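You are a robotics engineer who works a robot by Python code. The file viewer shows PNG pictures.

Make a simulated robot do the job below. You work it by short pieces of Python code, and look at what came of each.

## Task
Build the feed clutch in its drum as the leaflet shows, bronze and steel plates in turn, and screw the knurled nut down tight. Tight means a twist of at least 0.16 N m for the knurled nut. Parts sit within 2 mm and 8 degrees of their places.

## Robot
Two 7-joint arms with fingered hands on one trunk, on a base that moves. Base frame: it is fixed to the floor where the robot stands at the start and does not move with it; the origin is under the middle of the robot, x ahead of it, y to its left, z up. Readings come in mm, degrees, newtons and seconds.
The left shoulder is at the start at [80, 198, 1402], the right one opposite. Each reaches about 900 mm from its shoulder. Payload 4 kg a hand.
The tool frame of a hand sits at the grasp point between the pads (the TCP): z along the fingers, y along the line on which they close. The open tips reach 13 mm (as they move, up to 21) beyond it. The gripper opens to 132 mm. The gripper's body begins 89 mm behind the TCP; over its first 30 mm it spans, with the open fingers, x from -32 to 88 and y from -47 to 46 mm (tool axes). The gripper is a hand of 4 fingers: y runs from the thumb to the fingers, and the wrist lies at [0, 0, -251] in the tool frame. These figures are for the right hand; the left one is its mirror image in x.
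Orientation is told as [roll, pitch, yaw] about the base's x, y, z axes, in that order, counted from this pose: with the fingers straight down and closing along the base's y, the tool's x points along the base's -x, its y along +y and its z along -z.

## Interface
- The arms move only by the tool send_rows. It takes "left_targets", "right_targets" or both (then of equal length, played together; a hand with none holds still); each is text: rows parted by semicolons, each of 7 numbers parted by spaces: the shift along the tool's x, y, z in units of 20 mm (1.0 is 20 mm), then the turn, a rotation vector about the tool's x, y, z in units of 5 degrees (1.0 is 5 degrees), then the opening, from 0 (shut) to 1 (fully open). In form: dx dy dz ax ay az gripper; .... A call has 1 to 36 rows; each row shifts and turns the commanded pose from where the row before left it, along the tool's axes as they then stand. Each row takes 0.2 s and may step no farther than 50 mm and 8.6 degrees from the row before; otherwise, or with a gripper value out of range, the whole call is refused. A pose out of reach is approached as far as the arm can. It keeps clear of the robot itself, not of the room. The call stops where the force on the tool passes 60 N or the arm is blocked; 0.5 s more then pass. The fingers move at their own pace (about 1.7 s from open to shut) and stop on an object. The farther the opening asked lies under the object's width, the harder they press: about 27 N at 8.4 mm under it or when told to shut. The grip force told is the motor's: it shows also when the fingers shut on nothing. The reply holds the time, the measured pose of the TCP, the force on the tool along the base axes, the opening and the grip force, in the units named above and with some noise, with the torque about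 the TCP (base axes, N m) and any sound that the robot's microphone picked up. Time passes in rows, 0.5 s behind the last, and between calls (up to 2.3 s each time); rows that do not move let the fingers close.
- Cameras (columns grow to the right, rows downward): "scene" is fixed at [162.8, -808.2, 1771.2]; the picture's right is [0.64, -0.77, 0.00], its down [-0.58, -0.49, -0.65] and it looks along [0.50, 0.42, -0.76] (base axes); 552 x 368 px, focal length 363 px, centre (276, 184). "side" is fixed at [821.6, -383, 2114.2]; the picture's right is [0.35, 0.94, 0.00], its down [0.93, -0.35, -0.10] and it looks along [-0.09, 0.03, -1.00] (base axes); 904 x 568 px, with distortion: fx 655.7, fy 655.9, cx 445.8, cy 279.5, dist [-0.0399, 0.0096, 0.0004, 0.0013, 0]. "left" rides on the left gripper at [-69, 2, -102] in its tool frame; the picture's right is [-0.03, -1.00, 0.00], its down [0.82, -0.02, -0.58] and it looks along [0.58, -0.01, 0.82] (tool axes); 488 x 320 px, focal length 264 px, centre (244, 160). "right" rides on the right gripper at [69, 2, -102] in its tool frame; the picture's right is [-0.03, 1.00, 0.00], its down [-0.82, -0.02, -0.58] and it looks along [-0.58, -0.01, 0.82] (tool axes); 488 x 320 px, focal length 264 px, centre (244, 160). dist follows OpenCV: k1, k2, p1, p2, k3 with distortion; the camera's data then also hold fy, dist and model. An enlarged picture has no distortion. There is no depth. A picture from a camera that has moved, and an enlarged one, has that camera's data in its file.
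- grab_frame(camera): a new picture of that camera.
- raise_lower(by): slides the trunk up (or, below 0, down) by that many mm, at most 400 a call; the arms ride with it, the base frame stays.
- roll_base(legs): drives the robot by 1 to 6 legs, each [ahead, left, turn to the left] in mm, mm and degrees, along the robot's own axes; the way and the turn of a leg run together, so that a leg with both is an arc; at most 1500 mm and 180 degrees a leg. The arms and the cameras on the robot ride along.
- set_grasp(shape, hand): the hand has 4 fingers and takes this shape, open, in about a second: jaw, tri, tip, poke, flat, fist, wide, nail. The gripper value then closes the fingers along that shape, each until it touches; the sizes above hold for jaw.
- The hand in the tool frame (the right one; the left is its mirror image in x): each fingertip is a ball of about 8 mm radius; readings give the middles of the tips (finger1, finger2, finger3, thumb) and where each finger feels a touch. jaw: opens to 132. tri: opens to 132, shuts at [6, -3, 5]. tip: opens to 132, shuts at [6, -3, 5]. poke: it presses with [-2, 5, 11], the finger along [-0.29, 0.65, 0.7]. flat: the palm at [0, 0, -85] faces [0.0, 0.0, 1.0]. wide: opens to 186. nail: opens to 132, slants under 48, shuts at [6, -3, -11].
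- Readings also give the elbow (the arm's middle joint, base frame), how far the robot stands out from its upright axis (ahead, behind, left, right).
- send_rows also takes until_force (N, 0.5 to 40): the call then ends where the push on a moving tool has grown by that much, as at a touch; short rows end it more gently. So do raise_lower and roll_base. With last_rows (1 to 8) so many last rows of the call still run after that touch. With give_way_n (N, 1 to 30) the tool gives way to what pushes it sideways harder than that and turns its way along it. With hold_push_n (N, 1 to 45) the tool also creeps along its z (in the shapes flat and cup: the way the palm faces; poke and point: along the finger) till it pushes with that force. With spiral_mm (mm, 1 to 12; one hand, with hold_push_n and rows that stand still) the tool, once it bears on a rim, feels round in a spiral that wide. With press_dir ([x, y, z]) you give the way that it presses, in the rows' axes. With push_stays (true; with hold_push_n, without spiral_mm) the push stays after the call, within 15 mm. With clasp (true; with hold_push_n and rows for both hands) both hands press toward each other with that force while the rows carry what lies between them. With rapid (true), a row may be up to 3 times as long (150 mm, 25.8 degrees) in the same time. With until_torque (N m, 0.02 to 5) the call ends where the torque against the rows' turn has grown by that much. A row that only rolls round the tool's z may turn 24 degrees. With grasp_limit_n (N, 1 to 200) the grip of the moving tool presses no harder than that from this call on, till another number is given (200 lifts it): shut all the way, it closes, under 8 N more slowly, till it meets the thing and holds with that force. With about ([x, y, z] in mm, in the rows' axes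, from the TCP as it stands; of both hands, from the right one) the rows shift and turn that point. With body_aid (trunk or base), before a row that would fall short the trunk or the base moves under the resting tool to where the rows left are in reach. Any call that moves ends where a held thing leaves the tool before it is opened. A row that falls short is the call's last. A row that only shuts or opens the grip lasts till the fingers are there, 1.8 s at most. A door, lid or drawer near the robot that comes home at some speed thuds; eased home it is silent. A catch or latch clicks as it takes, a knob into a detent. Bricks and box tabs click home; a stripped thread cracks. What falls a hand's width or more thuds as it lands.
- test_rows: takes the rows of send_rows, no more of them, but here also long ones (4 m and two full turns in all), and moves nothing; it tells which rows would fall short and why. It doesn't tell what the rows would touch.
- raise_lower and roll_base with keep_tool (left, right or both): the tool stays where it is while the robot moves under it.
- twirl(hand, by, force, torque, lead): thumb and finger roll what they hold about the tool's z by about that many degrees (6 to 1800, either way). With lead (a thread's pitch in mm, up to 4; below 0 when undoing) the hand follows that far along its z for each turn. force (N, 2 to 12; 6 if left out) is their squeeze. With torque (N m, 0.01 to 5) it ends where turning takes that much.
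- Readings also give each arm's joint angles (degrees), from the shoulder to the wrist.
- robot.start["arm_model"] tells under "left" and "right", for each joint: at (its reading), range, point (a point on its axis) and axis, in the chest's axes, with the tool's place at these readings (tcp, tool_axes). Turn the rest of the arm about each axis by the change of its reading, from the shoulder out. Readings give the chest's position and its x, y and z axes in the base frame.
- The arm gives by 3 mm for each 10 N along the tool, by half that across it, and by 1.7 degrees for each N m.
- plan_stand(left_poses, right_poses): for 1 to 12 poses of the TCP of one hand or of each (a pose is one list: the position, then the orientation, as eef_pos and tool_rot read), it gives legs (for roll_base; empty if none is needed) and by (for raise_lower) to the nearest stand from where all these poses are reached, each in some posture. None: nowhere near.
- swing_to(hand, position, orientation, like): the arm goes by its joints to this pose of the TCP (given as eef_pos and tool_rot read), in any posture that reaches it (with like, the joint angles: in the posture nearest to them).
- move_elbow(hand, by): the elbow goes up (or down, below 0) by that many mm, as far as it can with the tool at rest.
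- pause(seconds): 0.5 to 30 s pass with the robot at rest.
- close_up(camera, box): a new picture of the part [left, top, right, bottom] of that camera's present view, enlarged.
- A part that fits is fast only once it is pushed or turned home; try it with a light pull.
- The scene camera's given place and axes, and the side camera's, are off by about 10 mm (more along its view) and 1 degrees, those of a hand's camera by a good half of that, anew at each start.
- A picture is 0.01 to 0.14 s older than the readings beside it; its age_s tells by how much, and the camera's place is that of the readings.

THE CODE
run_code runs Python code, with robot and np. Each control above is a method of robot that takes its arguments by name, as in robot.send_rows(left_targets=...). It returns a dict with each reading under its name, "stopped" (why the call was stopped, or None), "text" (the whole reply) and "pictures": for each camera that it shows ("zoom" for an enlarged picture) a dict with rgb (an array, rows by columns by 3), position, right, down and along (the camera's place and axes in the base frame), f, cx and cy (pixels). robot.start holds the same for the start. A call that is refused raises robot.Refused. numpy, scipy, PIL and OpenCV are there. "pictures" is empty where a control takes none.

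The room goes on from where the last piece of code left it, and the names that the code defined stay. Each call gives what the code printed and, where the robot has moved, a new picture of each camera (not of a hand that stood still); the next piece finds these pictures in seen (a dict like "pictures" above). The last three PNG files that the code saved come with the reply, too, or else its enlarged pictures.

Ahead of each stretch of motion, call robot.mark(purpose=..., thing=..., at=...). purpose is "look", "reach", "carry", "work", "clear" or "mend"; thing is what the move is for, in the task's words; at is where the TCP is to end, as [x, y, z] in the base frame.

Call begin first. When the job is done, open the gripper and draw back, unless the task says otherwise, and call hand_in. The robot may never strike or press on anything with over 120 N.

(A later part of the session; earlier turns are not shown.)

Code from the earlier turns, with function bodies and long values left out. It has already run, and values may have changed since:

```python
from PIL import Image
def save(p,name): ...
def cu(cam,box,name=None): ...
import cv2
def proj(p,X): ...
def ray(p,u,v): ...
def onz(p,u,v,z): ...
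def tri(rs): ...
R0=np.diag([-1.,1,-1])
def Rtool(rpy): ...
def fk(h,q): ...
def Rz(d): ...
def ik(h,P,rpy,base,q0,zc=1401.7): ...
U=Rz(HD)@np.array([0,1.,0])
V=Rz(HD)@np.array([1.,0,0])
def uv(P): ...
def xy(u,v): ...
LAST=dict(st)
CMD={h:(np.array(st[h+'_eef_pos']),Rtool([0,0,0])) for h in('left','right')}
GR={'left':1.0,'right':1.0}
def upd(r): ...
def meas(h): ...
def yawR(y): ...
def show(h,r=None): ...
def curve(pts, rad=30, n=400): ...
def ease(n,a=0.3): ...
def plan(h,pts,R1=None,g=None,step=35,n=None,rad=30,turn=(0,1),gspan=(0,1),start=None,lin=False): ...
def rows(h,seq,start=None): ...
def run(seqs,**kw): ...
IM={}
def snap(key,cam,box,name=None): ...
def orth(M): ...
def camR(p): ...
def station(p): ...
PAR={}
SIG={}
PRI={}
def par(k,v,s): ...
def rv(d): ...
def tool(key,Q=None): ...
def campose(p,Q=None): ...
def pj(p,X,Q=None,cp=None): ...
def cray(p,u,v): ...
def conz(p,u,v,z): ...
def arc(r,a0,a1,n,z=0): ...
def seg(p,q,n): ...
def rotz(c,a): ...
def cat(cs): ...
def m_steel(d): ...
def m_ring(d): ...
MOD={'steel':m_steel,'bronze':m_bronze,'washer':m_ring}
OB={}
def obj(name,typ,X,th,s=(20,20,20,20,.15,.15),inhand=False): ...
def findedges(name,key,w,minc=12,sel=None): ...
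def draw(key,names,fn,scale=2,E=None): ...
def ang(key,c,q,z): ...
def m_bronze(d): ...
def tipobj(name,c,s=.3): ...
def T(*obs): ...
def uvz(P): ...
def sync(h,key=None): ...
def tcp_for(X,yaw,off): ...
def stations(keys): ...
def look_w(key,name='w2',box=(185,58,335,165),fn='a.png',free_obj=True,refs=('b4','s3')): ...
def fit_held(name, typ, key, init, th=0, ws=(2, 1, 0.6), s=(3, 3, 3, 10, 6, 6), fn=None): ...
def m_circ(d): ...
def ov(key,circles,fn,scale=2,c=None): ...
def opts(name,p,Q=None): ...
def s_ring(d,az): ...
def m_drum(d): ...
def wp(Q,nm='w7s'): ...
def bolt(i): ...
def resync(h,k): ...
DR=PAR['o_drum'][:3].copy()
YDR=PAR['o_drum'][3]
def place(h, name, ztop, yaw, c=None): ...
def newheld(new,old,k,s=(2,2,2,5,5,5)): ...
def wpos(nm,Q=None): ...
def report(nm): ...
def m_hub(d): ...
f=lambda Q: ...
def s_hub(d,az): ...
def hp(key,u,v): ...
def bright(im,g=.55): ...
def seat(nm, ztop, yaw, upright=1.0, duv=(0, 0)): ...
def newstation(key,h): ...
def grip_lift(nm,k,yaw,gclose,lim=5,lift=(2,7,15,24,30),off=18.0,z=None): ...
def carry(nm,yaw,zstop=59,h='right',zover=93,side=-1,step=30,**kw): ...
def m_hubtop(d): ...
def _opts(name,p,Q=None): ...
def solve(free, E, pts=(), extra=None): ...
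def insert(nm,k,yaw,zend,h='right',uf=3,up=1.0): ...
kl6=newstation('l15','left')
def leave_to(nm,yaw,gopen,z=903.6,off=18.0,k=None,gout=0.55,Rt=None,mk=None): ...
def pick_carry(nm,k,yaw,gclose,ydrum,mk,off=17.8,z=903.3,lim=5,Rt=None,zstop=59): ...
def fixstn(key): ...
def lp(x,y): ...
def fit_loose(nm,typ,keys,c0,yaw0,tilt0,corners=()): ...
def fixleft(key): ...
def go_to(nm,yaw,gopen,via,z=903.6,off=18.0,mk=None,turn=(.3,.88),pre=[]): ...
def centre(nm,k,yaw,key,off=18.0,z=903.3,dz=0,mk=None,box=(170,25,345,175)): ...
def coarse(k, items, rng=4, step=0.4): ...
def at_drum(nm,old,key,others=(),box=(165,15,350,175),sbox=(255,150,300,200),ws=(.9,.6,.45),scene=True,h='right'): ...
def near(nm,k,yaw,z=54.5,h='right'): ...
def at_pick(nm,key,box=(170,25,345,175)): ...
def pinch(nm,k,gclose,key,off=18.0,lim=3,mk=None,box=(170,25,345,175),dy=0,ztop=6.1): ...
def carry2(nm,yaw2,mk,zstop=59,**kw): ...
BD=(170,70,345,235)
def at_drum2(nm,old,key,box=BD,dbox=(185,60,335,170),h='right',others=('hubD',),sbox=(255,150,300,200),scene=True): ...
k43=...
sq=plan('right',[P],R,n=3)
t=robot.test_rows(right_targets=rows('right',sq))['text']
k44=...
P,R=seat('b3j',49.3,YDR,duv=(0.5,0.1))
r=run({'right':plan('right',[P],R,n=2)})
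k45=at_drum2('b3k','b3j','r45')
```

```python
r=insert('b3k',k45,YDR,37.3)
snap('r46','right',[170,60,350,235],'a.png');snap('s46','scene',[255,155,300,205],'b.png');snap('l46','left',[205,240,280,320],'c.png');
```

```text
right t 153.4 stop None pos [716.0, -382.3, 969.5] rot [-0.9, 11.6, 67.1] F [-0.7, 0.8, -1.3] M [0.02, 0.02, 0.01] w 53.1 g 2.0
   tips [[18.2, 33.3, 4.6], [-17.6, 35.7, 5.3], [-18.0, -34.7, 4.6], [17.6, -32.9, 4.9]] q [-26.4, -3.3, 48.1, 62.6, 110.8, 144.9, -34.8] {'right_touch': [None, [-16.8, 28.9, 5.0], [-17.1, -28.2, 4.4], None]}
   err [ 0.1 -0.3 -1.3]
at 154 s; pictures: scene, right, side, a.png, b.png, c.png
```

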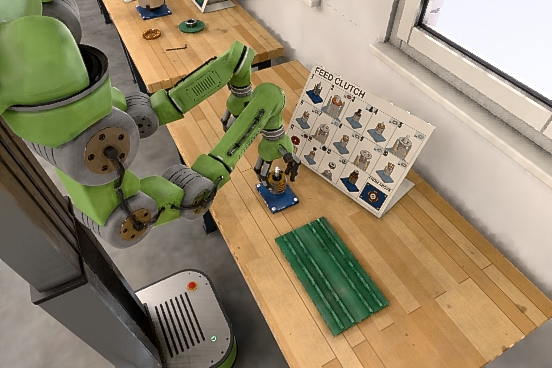

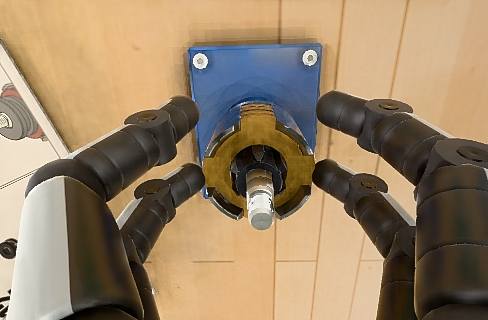

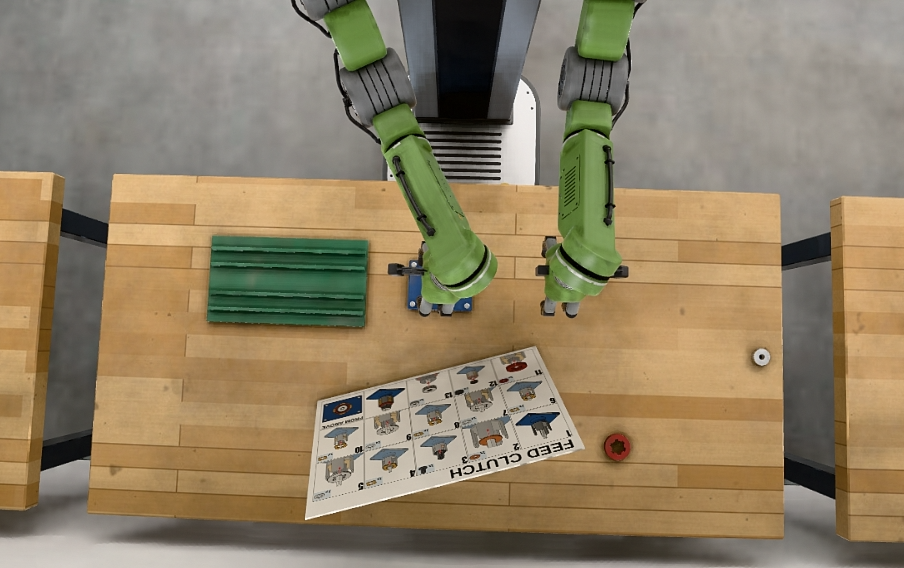

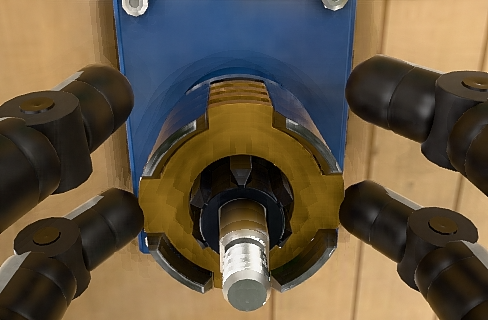

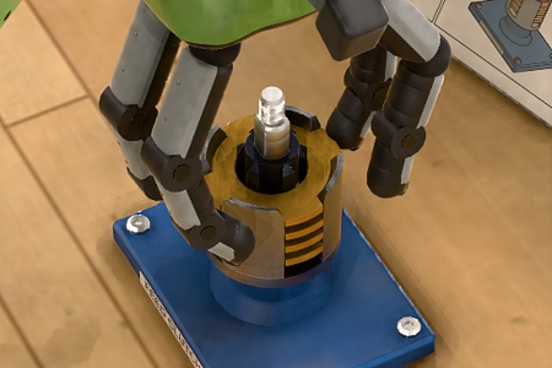

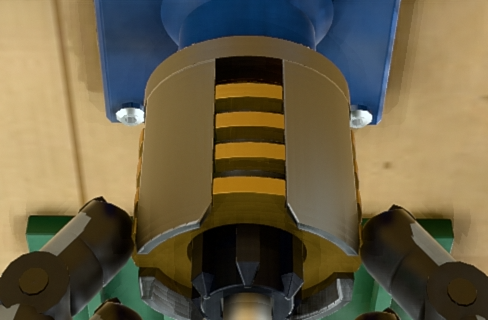

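```python
k46=fixstn('r46')
nut,e=T(('Znut',443,279),('Snut',255,187));print('nut',nut,e,uvz(nut))
spr,e=T(('Zhub',365,450),('sc2',470,164),('l0b',*hp('l0b',280,70)));print('spring',spr,e,uvz(spr))
obj('red','steel',conz(IM['Zred'],429,282,887),0,(5,5,.5,30,.05,.05))
d=conz(IM['Zred'],446,362,887)-PAR['o_red'][:3];PAR['o_red'][3]=PRI['o_red'][3]=np.degrees(np.arctan2(d[1],d[0]))
MOD['red']=m_steel;par('d_red',[23.5,11.6,14.6,3.2],.7);OB['red']['t']='red'
for w in(1.2,.7,.4):
    C=solve(['o_red','d_red'],[findedges('red','Zred',w,8)])
print(PAR['o_red'],PAR['d_red'],uvz(PAR['o_red'][:3]))
draw('Zred',['red'],'a.png',1)
snap('z46','side',[520,330,680,480],'b.png')
sd=IM['z46']
print('leaflet top corner',uvz(tri([cray(sd,*((np.array([584,448])-[445.8,279.5])/655.7*sd['f']+[sd['cx'],sd['cy']])),cray(dict(seen['scene'],cam='scene'),313,66)])[0]))
for (u,v) in [(30,440),(50,450)]:
    base=[*xy(u,v),-22.6];print('base',u,v)
    for nm,P in [('red',PAR['o_red'][:3]),('nut',nut),('spr',spr),('drum',DR+[0,0,105])]:
        q,e,pts=ik('left',P,[0,0,67],base,np.array(LAST['left_joint angles']),1408);print('  L',nm,q.round(0),round(e,1),uvz(pts[3]))
```

```text
tool-cmd [ 0.43  0.05 -0.32] [0.07 0.13 0.24]
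nut [1061.1  142.4  889.8] [0.1 0.1] [534.4 927.7 889.8]
spring [810.4 -89.2 892.7] [0.4 0.3 0.3] [225.  783.6 892.7]
[1117.55 -170.5   887.     -9.68   -0.      0.  ] [23.3  11.6  14.53  3.25] [ 266.3 1098.7  887. ]
leaflet top corner [ 155.4 1060.7 1131. ]
base 30 440
  L red [  4.  50.   2.  30. 150.  97. -34.] 0.0 [ 247.4  803.8 1222.3]
  L nut [ 37.  20.  24.  51. 141. 116. -76.] 0.0 [ 349.5  682.7 1154.1]
  L spr [ -1. -33.  36. 101. 131. 132. -48.] 0.0 [ 229.9  479.5 1101.4]
  L drum [-46. -10.  62.  66. 106. 164. -29.] 0.0 [ 139.4  609.5 1168.3]
base 50 450
  L red [  2.  43.   7.  35. 148. 102. -34.] 0.0 [ 257.3  798.8 1204.2]
  L nut [ 36.  14.  27.  55. 140. 119. -77.] 0.0 [ 354.4  678.8 1143.3]
  L spr [ -5. -34.  36. 103. 132. 132. -44.] 0.0 [ 254.3  480.8 1101.8]
  L drum [-49.  -8.  60.  65. 106. 164. -26.] 0.0 [ 149.1  620.2 1168.3]
at 154 s; pictures: a.png, b.png
```

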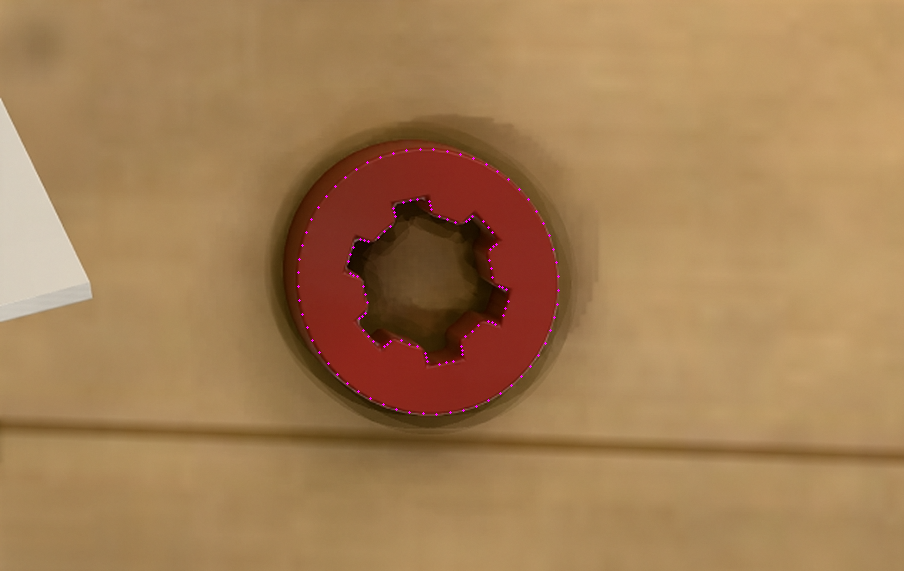

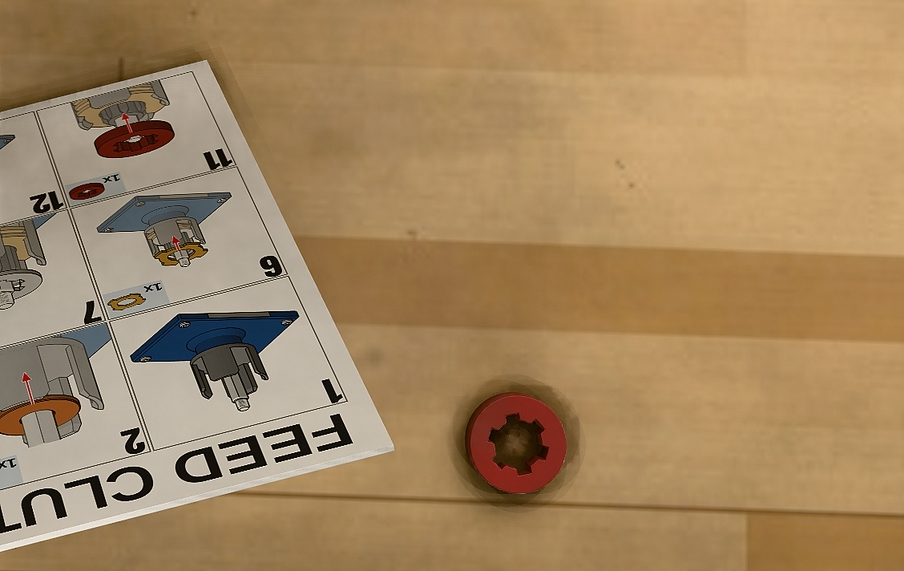

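```python
P0,R=resync('right',k46);CMD['left']=tool(kl6)
Pr=np.r_[xy(-470,665),995];Pl=np.r_[xy(191,895),985]
robot.mark(purpose='clear',thing='fourth bronze plate',at=Pr.round(1).tolist())
run({'right':[(P0,R,0.55)]*2})
sr=plan('right',[P0-70*U+[0,0,18],Pr],yawR(YDR+90),rad=60,turn=(.1,.6),n=14)
sl=plan('left',[Pl],yawR(62),g=0.40,n=14,gspan=(0,.01))
t=robot.test_rows(right_targets=rows('right',sr),left_targets=rows('left',sl))['text'];print(t.split('\n')[0])
if 'fall short' not in t:
    r=run({'right':sr,'left':sl},grasp_limit_n=5)
    snap('s47','scene',[255,155,300,205],'a.png')
    robot.mark(purpose='reach',thing='red pressure plate',at=(Pl+75*U+120*V).round(1).tolist())
    r=upd(robot.roll_base(legs=[[120,75,0]]));print(r['text'])
```

```text
right t 154.7 stop None pos [716.0, -382.1, 969.7] rot [-1.0, 11.6, 67.1] F [0.1, -0.6, -0.1] M [-0.01, -0.03, 0.0] w 72.3 g 0.1
   tips [[17.8, 43.1, 4.9], [-18.1, 44.4, 4.7], [-18.2, -43.4, 5.7], [18.1, -43.2, 5.1]] q [-26.3, -3.3, 48.2, 62.6, 110.8, 144.9, -34.8] {}
   err [-0.4 -0.1 -0.7]
every row is in reach
right t 158.5 stop None pos [435.9, -687.9, 993.9] rot [-0.1, 0.1, 67.3] F [0.1, 0.1, 0.0] M [0.0, 0.0, 0.01] w 72.4 g 0.0
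   tips [[17.8, 43.1, 4.9], [-18.1, 44.4, 4.7], [-18.2, -43.4, 5.7], [18.1, -43.2, 5.1]] q [44.0, -29.5, 70.4, 70.5, 122.5, 144.8, -101.4] {}
   err [-1.  -0.7 -1.1]
left t 158.5 stop None pos [899.8, -164.3, 984.7] rot [0.0, -0.2, 62.1] F [-1.1, 0.4, 0.9] M [-0.04, 0.0, 0.03] w 53.3 g 0.1
   tips [[-19.1, 34.7, 5.5], [17.7, 33.7, 4.6], [17.9, -34.1, 5.2], [-17.6, -34.6, 5.0]] q [2.4, 11.7, 36.7, 61.4, 124.7, 141.6, -63.0] {}
   err [-0.7 -1.4 -0.3]
t: 160.5
left_eef_pos: [1040.5, -139.9, 983.0]
left_tool_rot: [0.1, -0.2, 62.1]
left_contact_force: [0.6, 0.7, -0.9]
left_moment: [-0.03, -0.02, 0.03]
left_gripper_width: 53.3
left_grasp_force: 0.1
left_shape: jaw
left_fingertips: [[-19.1, 34.7, 5.5], [17.7, 33.7, 4.6], [17.9, -34.1, 5.2], [-17.6, -34.6, 5.0]]
left_joint angles: [2.4, 11.6, 36.7, 61.5, 124.7, 141.7, -63.1]
left_elbow: [755.0, -39.6, 1171.1]
right_eef_pos: [579.4, -663.4, 994.1]
right_tool_rot: [0.0, 0.1, 67.3]
right_contact_force: [0.1, 0.0, 0.4]
right_moment: [-0.03, -0.02, -0.01]
right_gripper_width: 72.4
right_grasp_force: 0.1
right_shape: tip
right_fingertips: [[17.8, 43.1, 4.9], [-18.1, 44.4, 4.7], [-18.2, -43.4, 5.7], [18.1, -43.2, 5.1]]
right_joint angles: [44.0, -29.6, 70.5, 70.5, 122.5, 144.8, -101.5]
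right_elbow: [455.7, -388.1, 1171.0]
trunk travel left (down, up): [-827.0, 13.0]
robot x, y, heading: [434.4, -127.3, -22.5]
stands out: [638.0, 275.0, 314.0, 536.0]
chest position: [440.2, -127.6, 1419.0]
chest axes: [[0.9242, -0.382, -0.0039], [0.382, 0.9242, -0.0006], [0.0039, -0.001, 1.0]]
at 160 s; pictures: scene, right, left, side, a.png
```

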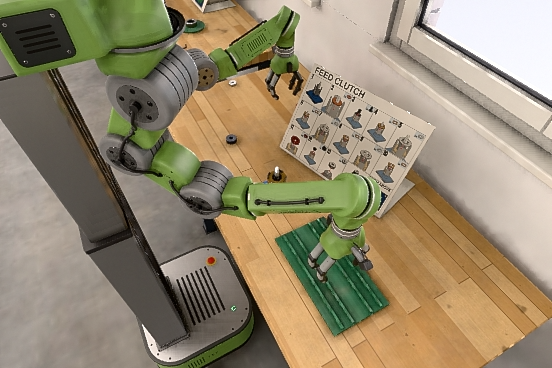

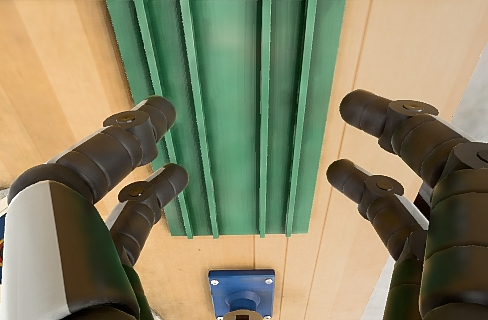

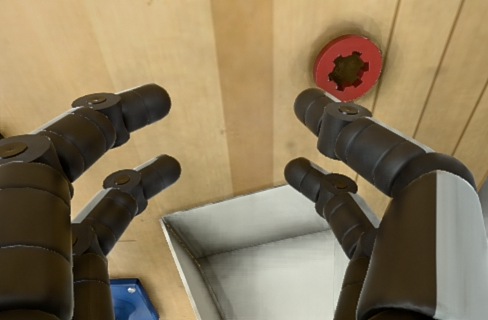

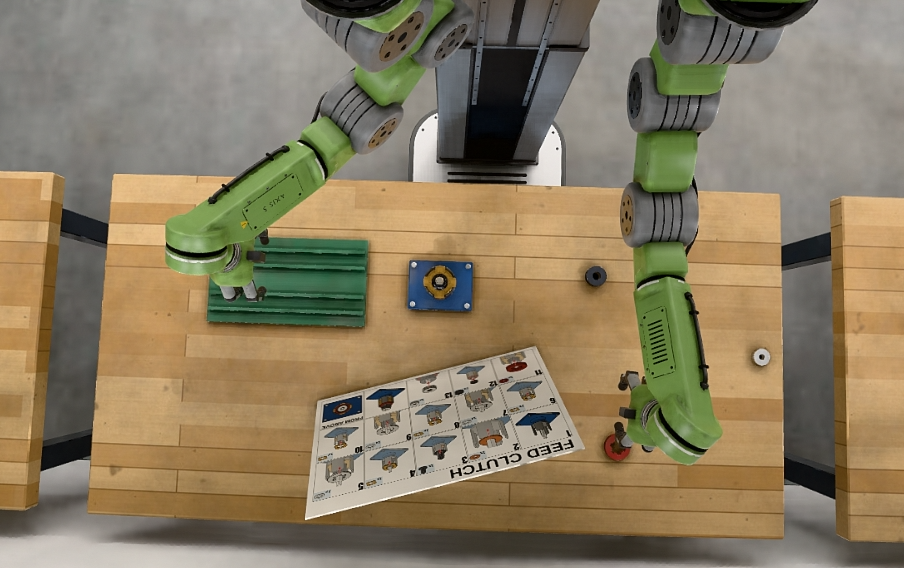

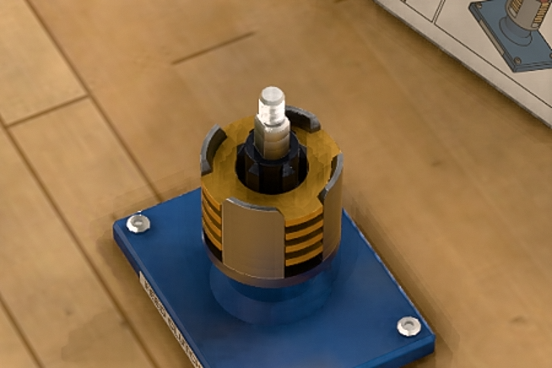

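```python
for h in('left','right'): CMD[h]=meas(h)
snap('l48','left',[300,25,400,110]);campose(IM['l48']);k48=station(IM['l48']);SIG[k48]=np.array([1,1,1,.06,.06,.06])
SIG['o_red'][2]=3
c=conz(IM['l48'],*hp('l48',349,69),887);print(c-PAR['o_red'][:3])
coarse(k48,[('red','l48')],rng=5)
for w in(1,.6,.45):
    E=[findedges('red',b,w,8) for b in('l48','Zred')];C=solve(['o_red',k48,'d_red'],E)
print(PAR['o_red'],C['o_red'],PAR[k48],PAR['d_red'])
ov('l48',[(23.5,PAR['o_red'][2]),(23.5,PAR['o_red'][2]-8),(23.5,PAR['o_red'][2]-10)],'a.png',2,PAR['o_red'])
```

```text
[-0.65 -0.31  0.  ]
coarse 1.4 2.2
[1116.92 -171.02  889.74   -9.79   -0.     -0.  ] [0.29 0.22 1.19 0.28 0.05 0.05] [ 1.41  0.51  0.1  -0.   -0.01  0.01] [23.3  11.53 14.45  3.23]
at 160 s; pictures: a.png
```

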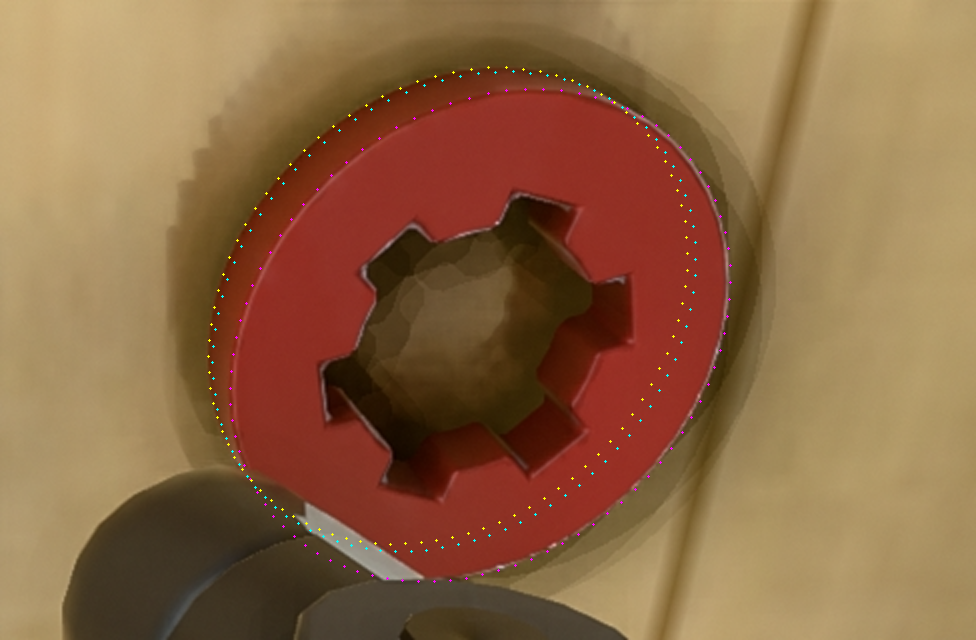

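```python
resync('left',k48)
PAR['o_red'][2]=888.2;PRI['o_red'][2]=888;SIG['o_red'][2]=.8
C=solve(['o_red',k48,'d_red'],[findedges('red',b,.6,8) for b in('l48','Zred')]);print(PAR['o_red'])
resync('left',k48)
yr=62
Pl=np.r_[PAR['o_red'][:2],899]
sl=plan('left',[Pl+[0,0,40],Pl],yawR(yr),rad=35,n=8)
t=robot.test_rows(left_targets=rows('left',sl))['text'];print(t.split('\n')[0])
robot.mark(purpose='reach',thing='red pressure plate',at=Pl.round(1).tolist())
def at_pickL(nm,key,box=(160,75,310,205),free=(),minc=8):
    snap(key,'left',box);k=newstation(key,'left');SIG[k][:3]=1.5
    coarse(k,[(nm,key)])
    for w in(.9,.6,.45):
        E=[findedges(nm,key,w,minc)];C=solve([k,*free],E)
    P,R=tool(k);M=R@R0
    print(nm,'in tool',(R.T@(PAR['o_'+nm][:3]-P)).round(2),'yaw rel',round(PAR['o_'+nm][3]-np.degrees(np.arctan2(M[1,0],M[0,0])),2),'tool-cmd',P-CMD['left'][0],C[k][:3])
    draw(key,[nm],'a.png');return k
if 'fall short' not in t:
    r=run({'left':sl})
    k49=at_pickL('red','l49')
    ov('l49',[(23.5,PAR['o_red'][2]),(23.5,PAR['o_red'][2]-8),(23.5,PAR['o_red'][2]-10)],'b.png',2,PAR['o_red'])
```

```text
[1117.22 -170.8   888.34   -9.81   -0.      0.  ]
every row is in reach
left t 163.0 stop None pos [1115.2, -171.8, 901.4] rot [0.0, 0.1, 62.1] F [0.0, 0.4, -0.3] M [-0.02, -0.02, 0.0] w 53.3 g 0.0
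   tips [[-19.1, 34.7, 5.5], [17.7, 33.7, 4.6], [17.9, -34.1, 5.2], [-17.6, -34.6, 5.0]] q [2.1, 41.6, 6.3, 39.9, 146.4, 106.3, -41.3] {}
   err [-2.  -1.   2.4]
coarse -1.6 -0.0
red in tool [-0.33 -1.42 11.45] yaw rel -71.97 tool-cmd [-1.41  0.38  0.79] [0.13 0.17 0.34]
at 163 s; pictures: scene, left, side, a.png, b.png
```

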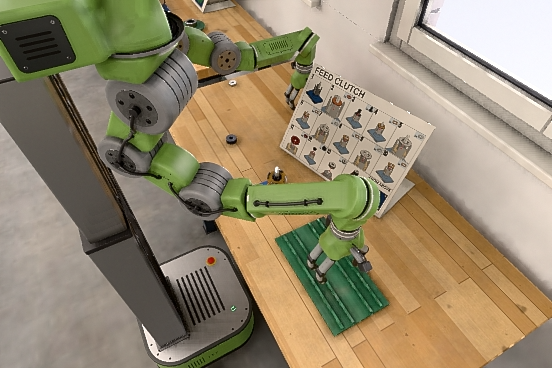

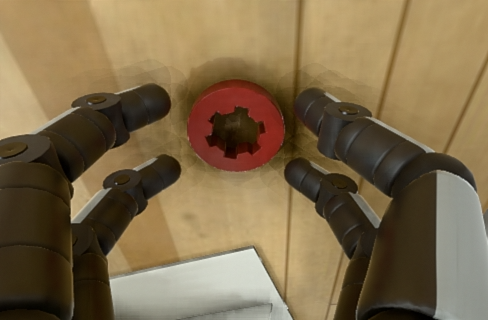

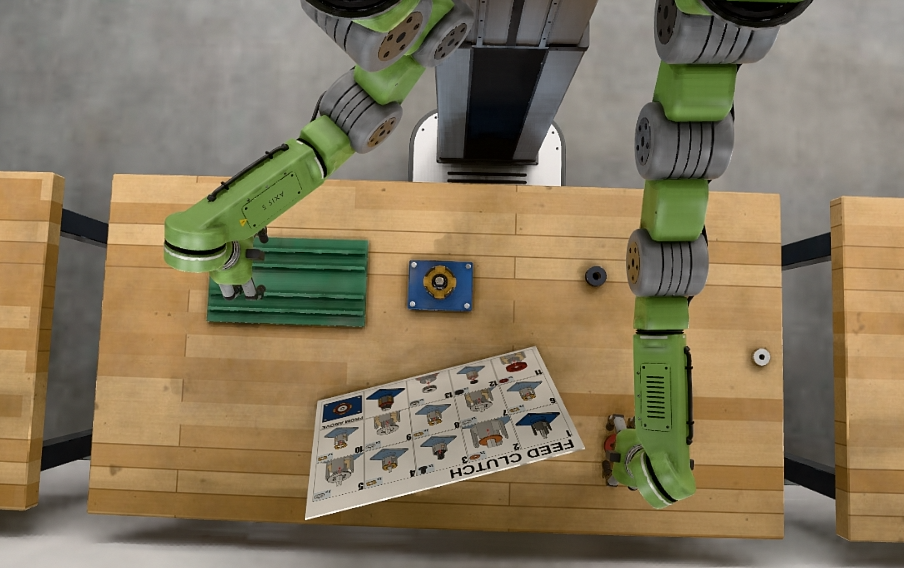

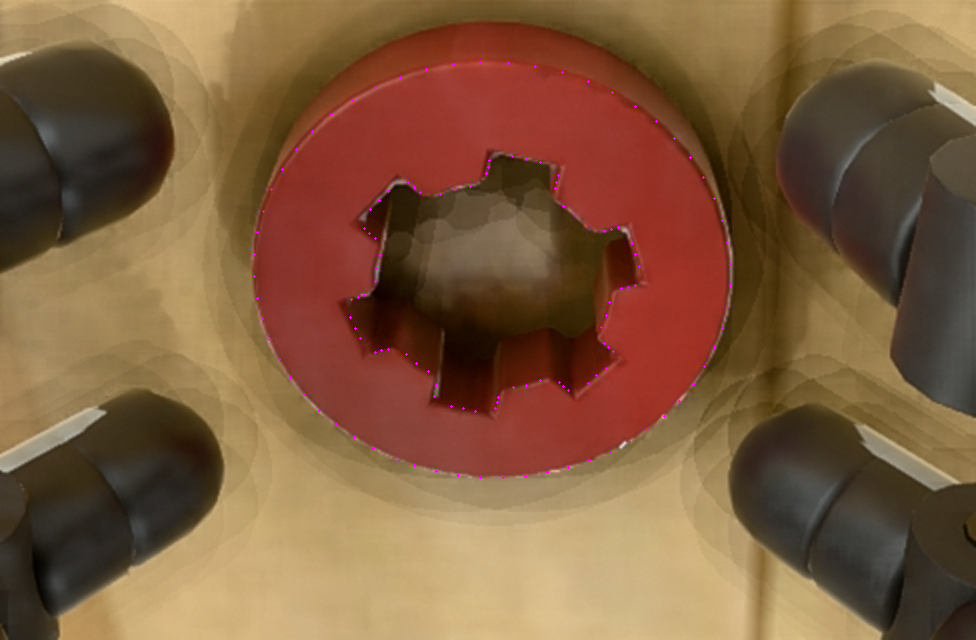

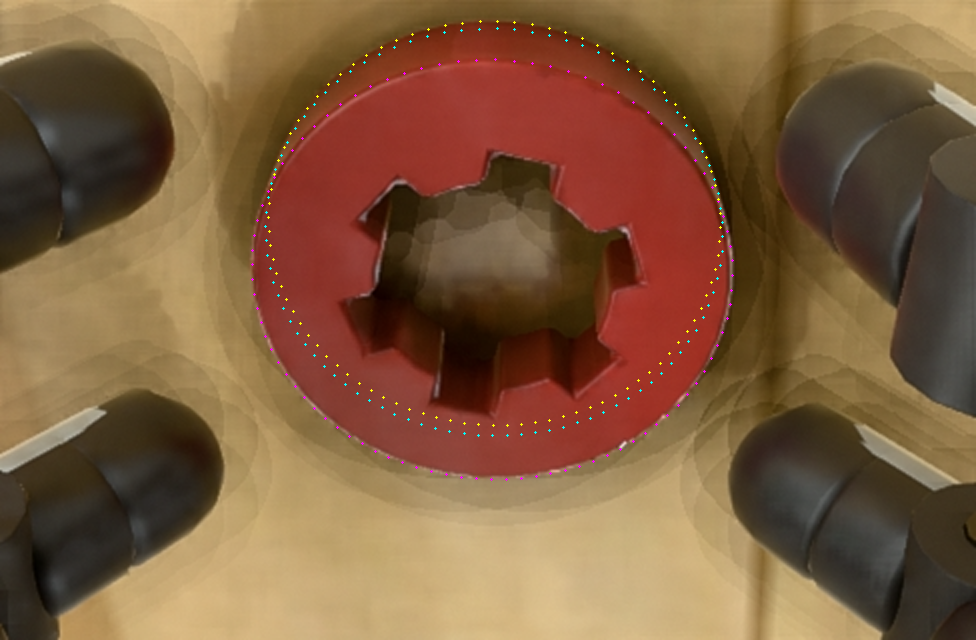

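```python
resync('left',k49);R=yawR(yr)
Pl=np.r_[PAR['o_red'][:2],PAR['o_red'][2]+7.6]
robot.mark(purpose='reach',thing='red pressure plate (close on it)',at=Pl.round(1).tolist())
P0=CMD['left'][0]
r=run({'left':[(P0*.4+Pl*.6,R,GR['left']),(Pl,R,GR['left']),(Pl,R,GR['left'])]+[(Pl,R,0.19)]*2},grasp_limit_n=6)
snap('l50','left',[160,70,310,200]);fit_held('redh','red','l50',[0,0,7.6],th=PAR['o_red'][3]-yr,s=(3,3,3,3,1,1),ws=(1.5,.8,.5),fn='a.png');
```

```text
left t 164.9 stop None pos [1116.9, -172.6, 896.5] rot [0.0, 0.1, 62.1] F [-0.2, -0.4, 0.2] M [-0.01, -0.02, 0.02] w 33.3 g 4.1
   tips [[-18.0, 23.1, 5.3], [17.9, 23.0, 5.3], [18.2, -23.3, 5.3], [-19.4, -23.9, 5.2]] q [2.2, 42.9, 5.1, 38.6, 147.2, 104.5, -40.5] {'left_touch': [[-13.7, 18.1, 6.4], [14.6, 17.0, 5.9], [14.2, -19.0, 6.3], [-14.8, -19.1, 6.3]]}
   err [-0.3 -1.8  0.6]
redh in tool [ 0.26 -0.37  7.58] yaw -70.19 tilt [-0.1 -0.4] +- [0.31 0.09 0.52 0.51 0.63 0.61] n 114
at 165 s; pictures: scene, left, side, a.png
```

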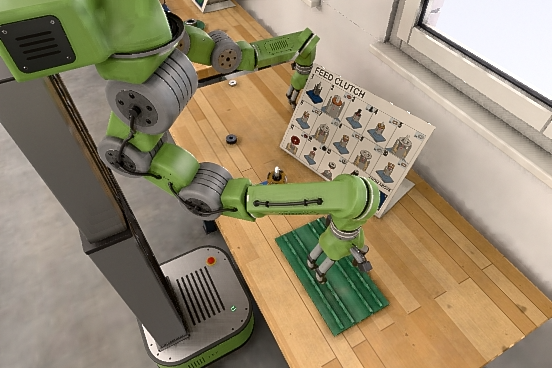

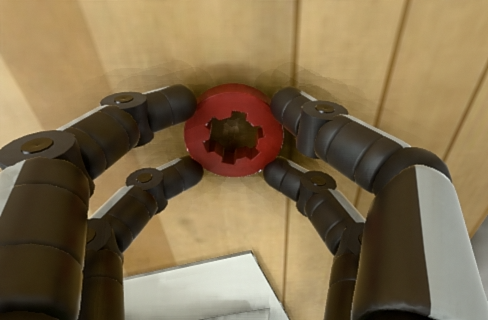

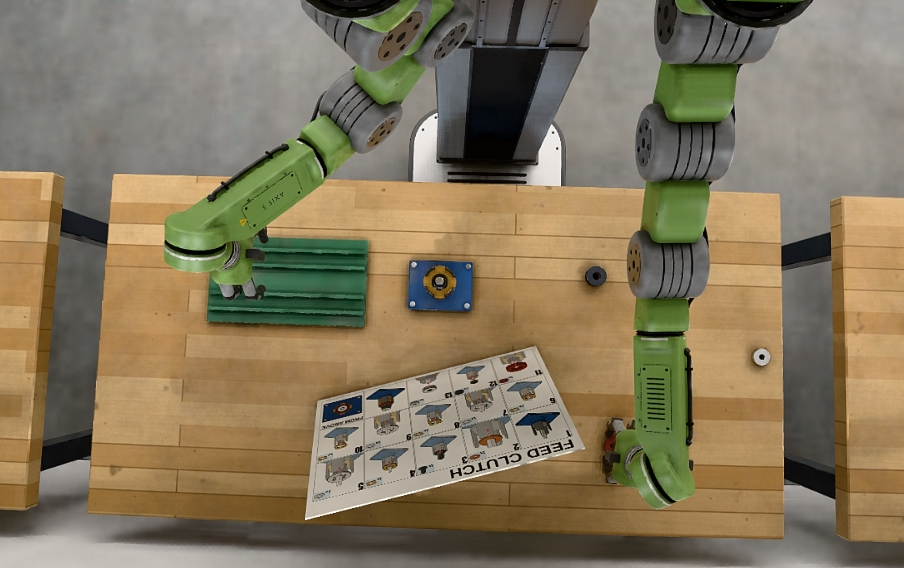

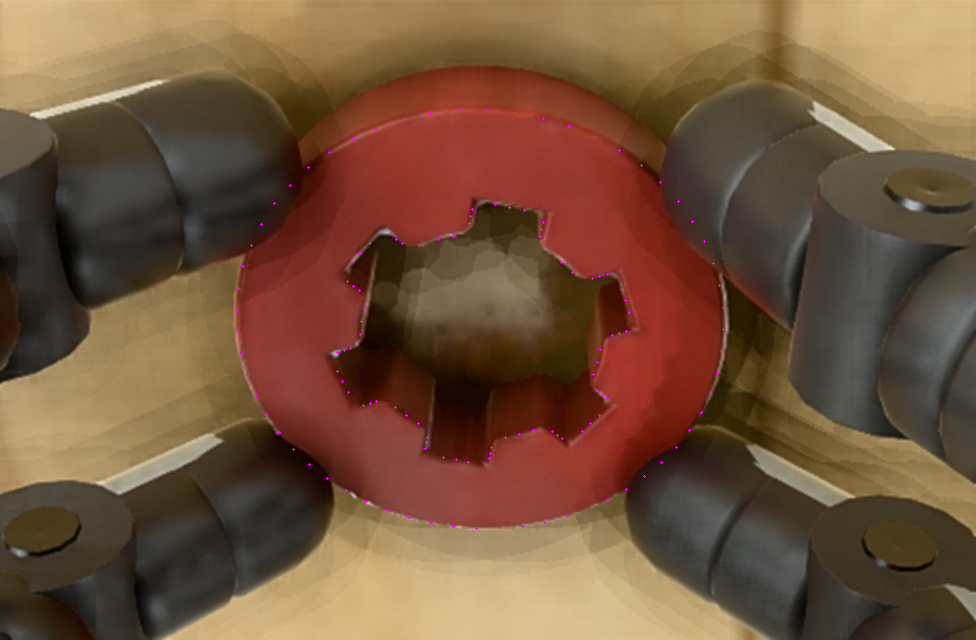

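```python
P,R=CMD['left'];g=GR['left']
robot.mark(purpose='carry',thing='red pressure plate',at=(P+[0,0,14]).round(1).tolist())
r=run({'left':[(P+[0,0,dz],R,g) for dz in(1.5,5,10,14)]})
snap('l51','left',[160,70,310,200]);fit_held('redh2','red','l51',[0.26,-.37,7.6],th=PAR['o_redh'][3],s=(3,3,3,3,3,3),ws=(1.5,.8,.5),fn='a.png');
```

```text
left t 166.2 stop stopped in row 4 (left hand): the held thing left the tool; the commanded pose is now the measured one pos [1115.8, -170.8, 909.0] rot [0.2, 0.1, 61.6] F [0.1, -0.7, 0.7] M [0.01, 0.01, -0.02] w 21.4 g 5.4
   tips [[-18.1, 11.5, 1.8], [17.2, 11.5, 2.7], [18.3, -12.1, 1.9], [-18.9, -13.8, 3.0]] q [2.2, 41.6, 7.1, 40.1, 145.7, 107.7, -42.5] {}
   err [-1.4 -0.  -0.9]
redh2 in tool [-0.45 -0.72  7.71] yaw -69.96 tilt [0.1 0.3] +- [1.31 0.27 1.57 1.77 1.81 2.3 ] n 16
at 166 s; pictures: scene, left, side, a.png
```

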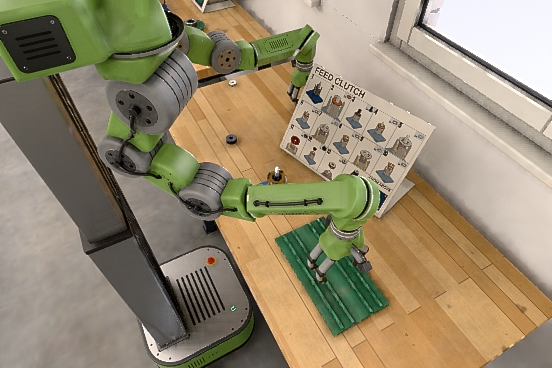

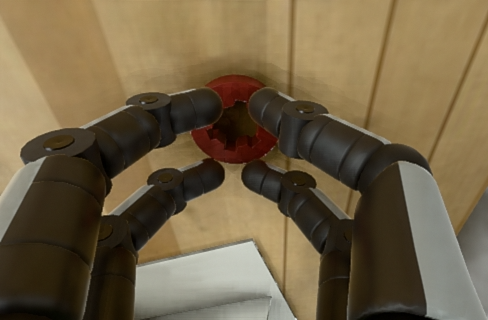

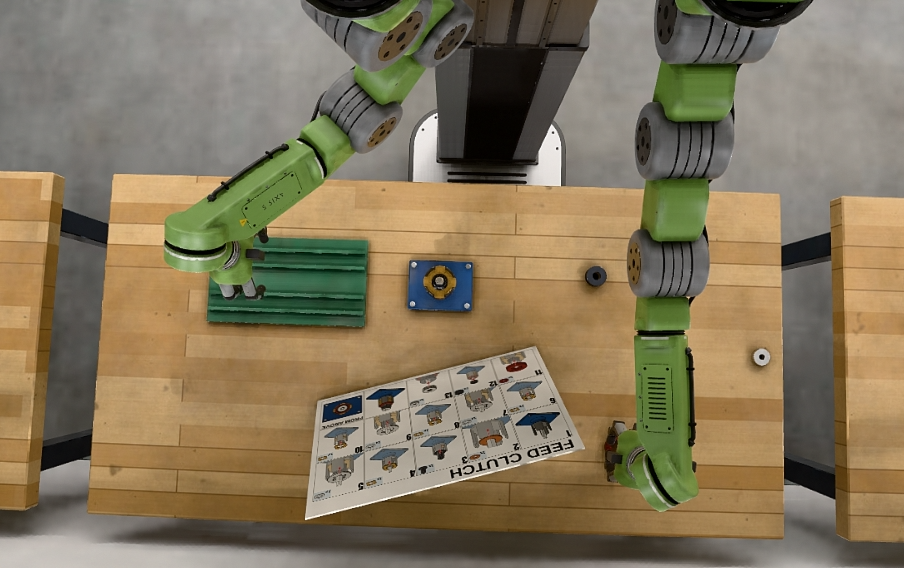

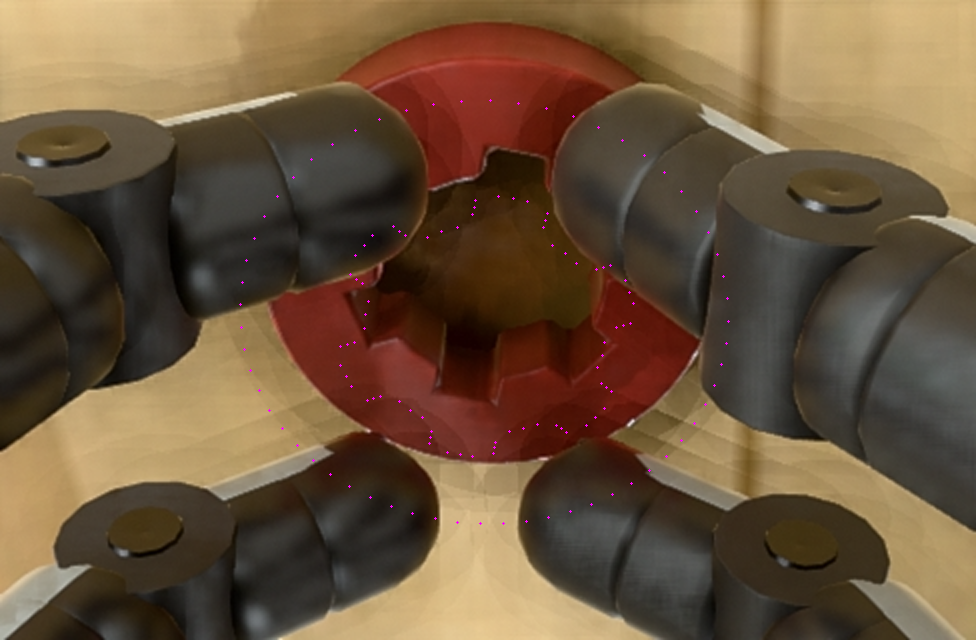

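```python
P,R=CMD['left'];R=yawR(yr)
robot.mark(purpose='mend',thing='red pressure plate (slid out of the grip)',at=(P+[0,0,5]).round(1).tolist())
r=run({'left':[(P+[0,0,5],R,0.3)]})
r=upd(robot.set_grasp(shape='nail',hand='left'));show('left',r);GR['left']=1.0
r=run({'left':[(*CMD['left'],0.345)]*2})
snap('l52','left',[100,40,370,240],'a.png');snap('z52','side',[580,400,690,490],'b.png');
```

```text
left t 166.9 stop None pos [1116.6, -171.8, 912.7] rot [-0.4, 0.3, 62.1] F [-0.4, 0.1, -0.8] M [0.0, 0.0, 0.02] w 38.5 g 0.1
   tips [[-17.4, 26.8, 5.2], [17.6, 28.3, 5.3], [17.9, -26.8, 4.6], [-19.2, -28.5, 4.9]] q [2.3, 40.3, 8.3, 41.6, 145.2, 109.2, -42.8] {}
   err [ 0.8 -1.  -1.3]
left t 167.8 stop None pos [1116.8, -171.8, 912.6] rot [-0.2, 0.3, 62.1] F [-1.4, 0.0, -0.1] M [0.01, 0.02, 0.03] w 122.3 g 0.1
   tips [[-17.9, 72.2, 5.2], [18.3, 73.5, 5.6], [18.5, -72.7, 4.5], [-18.6, -73.1, 5.5]] q [2.3, 40.4, 8.3, 41.5, 145.2, 109.1, -42.8] {}
left t 170.4 stop None pos [1116.8, -171.8, 912.6] rot [-0.2, 0.3, 62.1] F [0.0, -0.8, -0.5] M [-0.02, -0.03, -0.02] w 47.7 g 0.1
   tips [[-17.8, 31.7, -10.7], [18.1, 31.1, -10.4], [17.5, -30.6, -11.9], [-18.8, -30.4, -10.8]] q [2.3, 40.4, 8.3, 41.5, 145.2, 109.1, -42.8] {}
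   err [ 1.  -1.  -1.4]
at 170 s; pictures: scene, left, side, a.png, b.png
```

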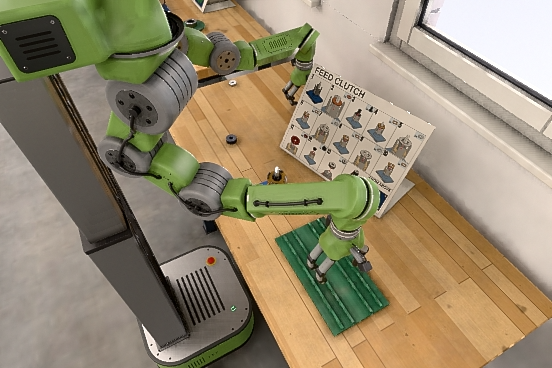

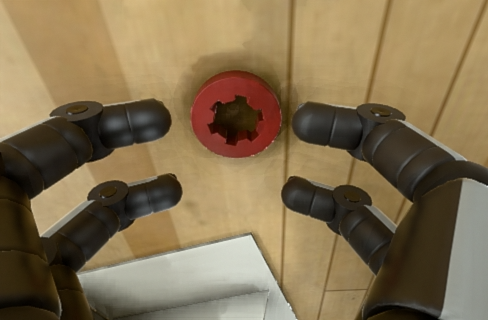

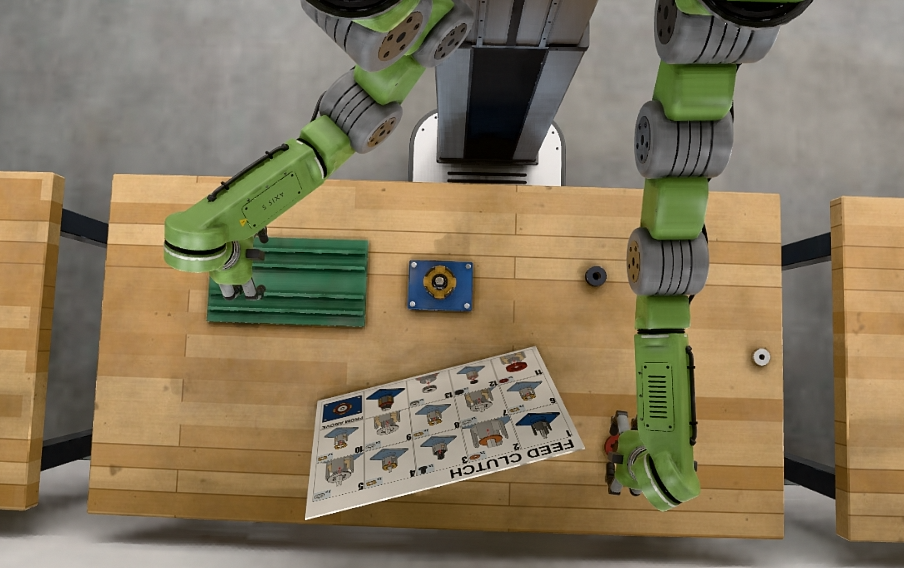

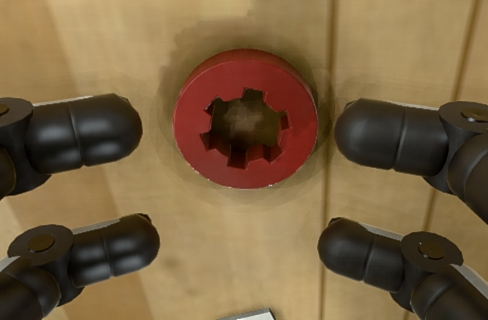

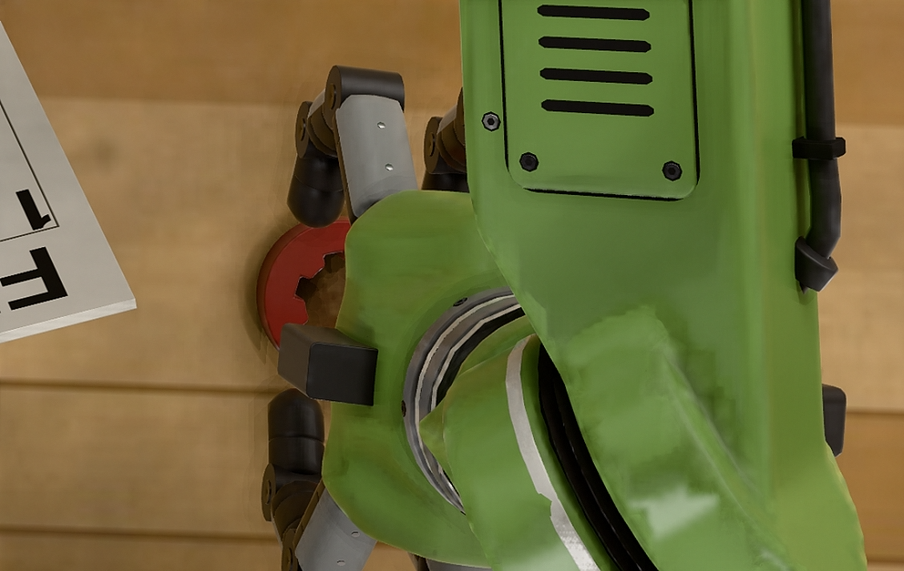

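```python
import inspect
p=robot.grab_frame(camera='left')
print(p.keys())
show('left')
snap('r_a','left',(120,40,360,240),'a.png')
print(PAR['o_red'], OB['red'].keys(), OB['red'].get('typ'))
p2=robot.grab_frame(camera='scene')
Image.fromarray(p2['pictures']['scene']['rgb'].astype(np.uint8)).resize((1104,736)).save('b.png')
Image.fromarray(p['pictures']['left']['rgb'].astype(np.uint8)).resize((976,640)).save('c.png')
```

```text
dict_keys(['stopped', 'text', 'taken', 'pictures'])
left t 170.4 stop None pos [1116.8, -171.8, 912.6] rot [-0.2, 0.3, 62.1] F [0.0, -0.8, -0.5] M [-0.02, -0.03, -0.02] w 47.7 g 0.1
   tips [[-17.8, 31.7, -10.7], [18.1, 31.1, -10.4], [17.5, -30.6, -11.9], [-18.8, -30.4, -10.8]] q [2.3, 40.4, 8.3, 41.5, 145.2, 109.1, -42.8] {'right_touch': [None, [-16.8, 28.9, 5.0], [-17.1, -28.2, 4.4], None], 'left_touch': [[-13.7, 18.1, 6.4], [14.6, 17.0, 5.9], [14.2, -19.0, 6.3], [-14.8, -19.1, 6.3]]}
[1117.22 -170.8   888.34   -9.81   -0.      0.  ] dict_keys(['t', 'in']) None
at 170 s; pictures: a.png, b.png, c.png
```

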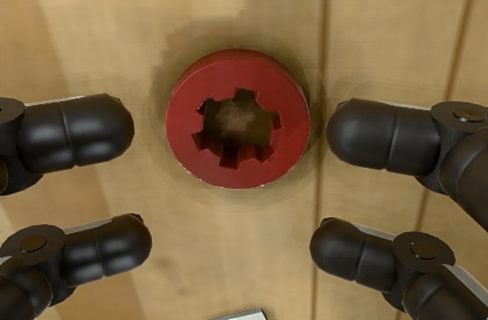

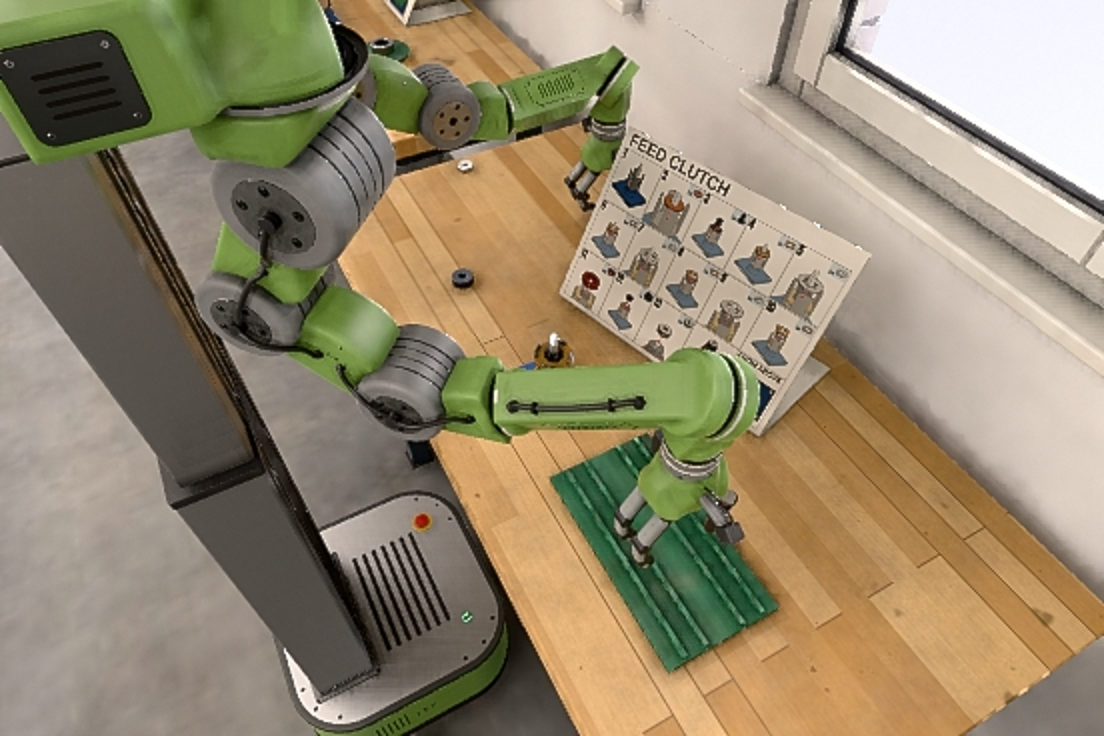

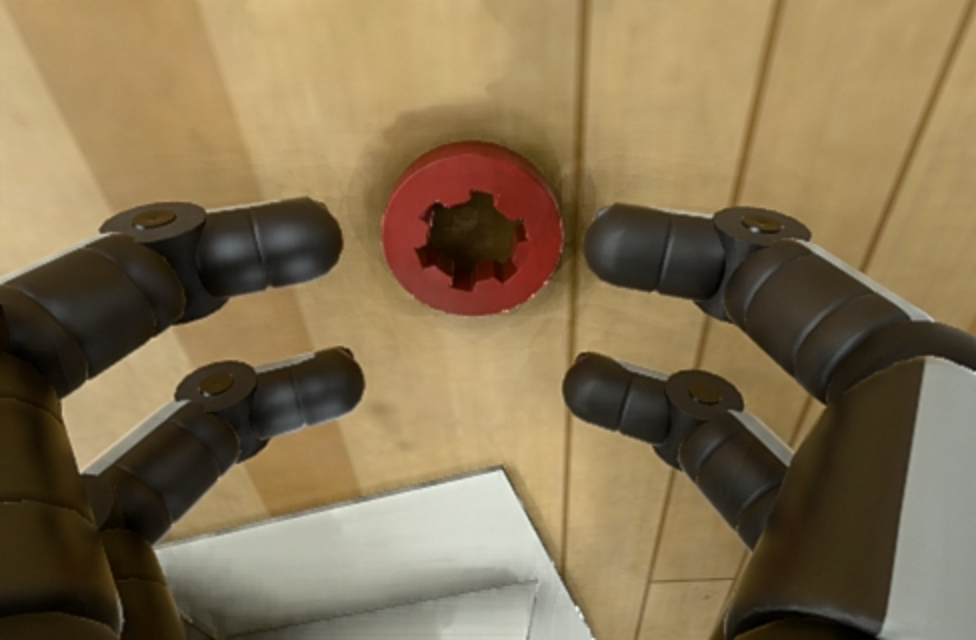

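```python
PAR['o_red']
k=at_pickL('red','r_b',box=(160,55,310,185),free=())
print(tool(k))
print(MOD.keys())
print(SIG['o_red'])
```

```text
coarse 0.4 0.8
red in tool [-0.74 -1.07 23.59] yaw rel -71.95 tool-cmd [ 0.05 -0.03 -2.08] [0.12 0.17 0.36]
(array([1115.85, -170.83,  911.92]), array([[-0.47, -0.88,  0.  ],
       [-0.88,  0.47, -0.01],
       [ 0.  , -0.01, -1.  ]]))
dict_keys(['steel', 'bronze', 'washer', 'drum', 'hub', 'red'])
[ 5.    5.    0.8  30.    0.05  0.05]
at 170 s; pictures: a.png
```

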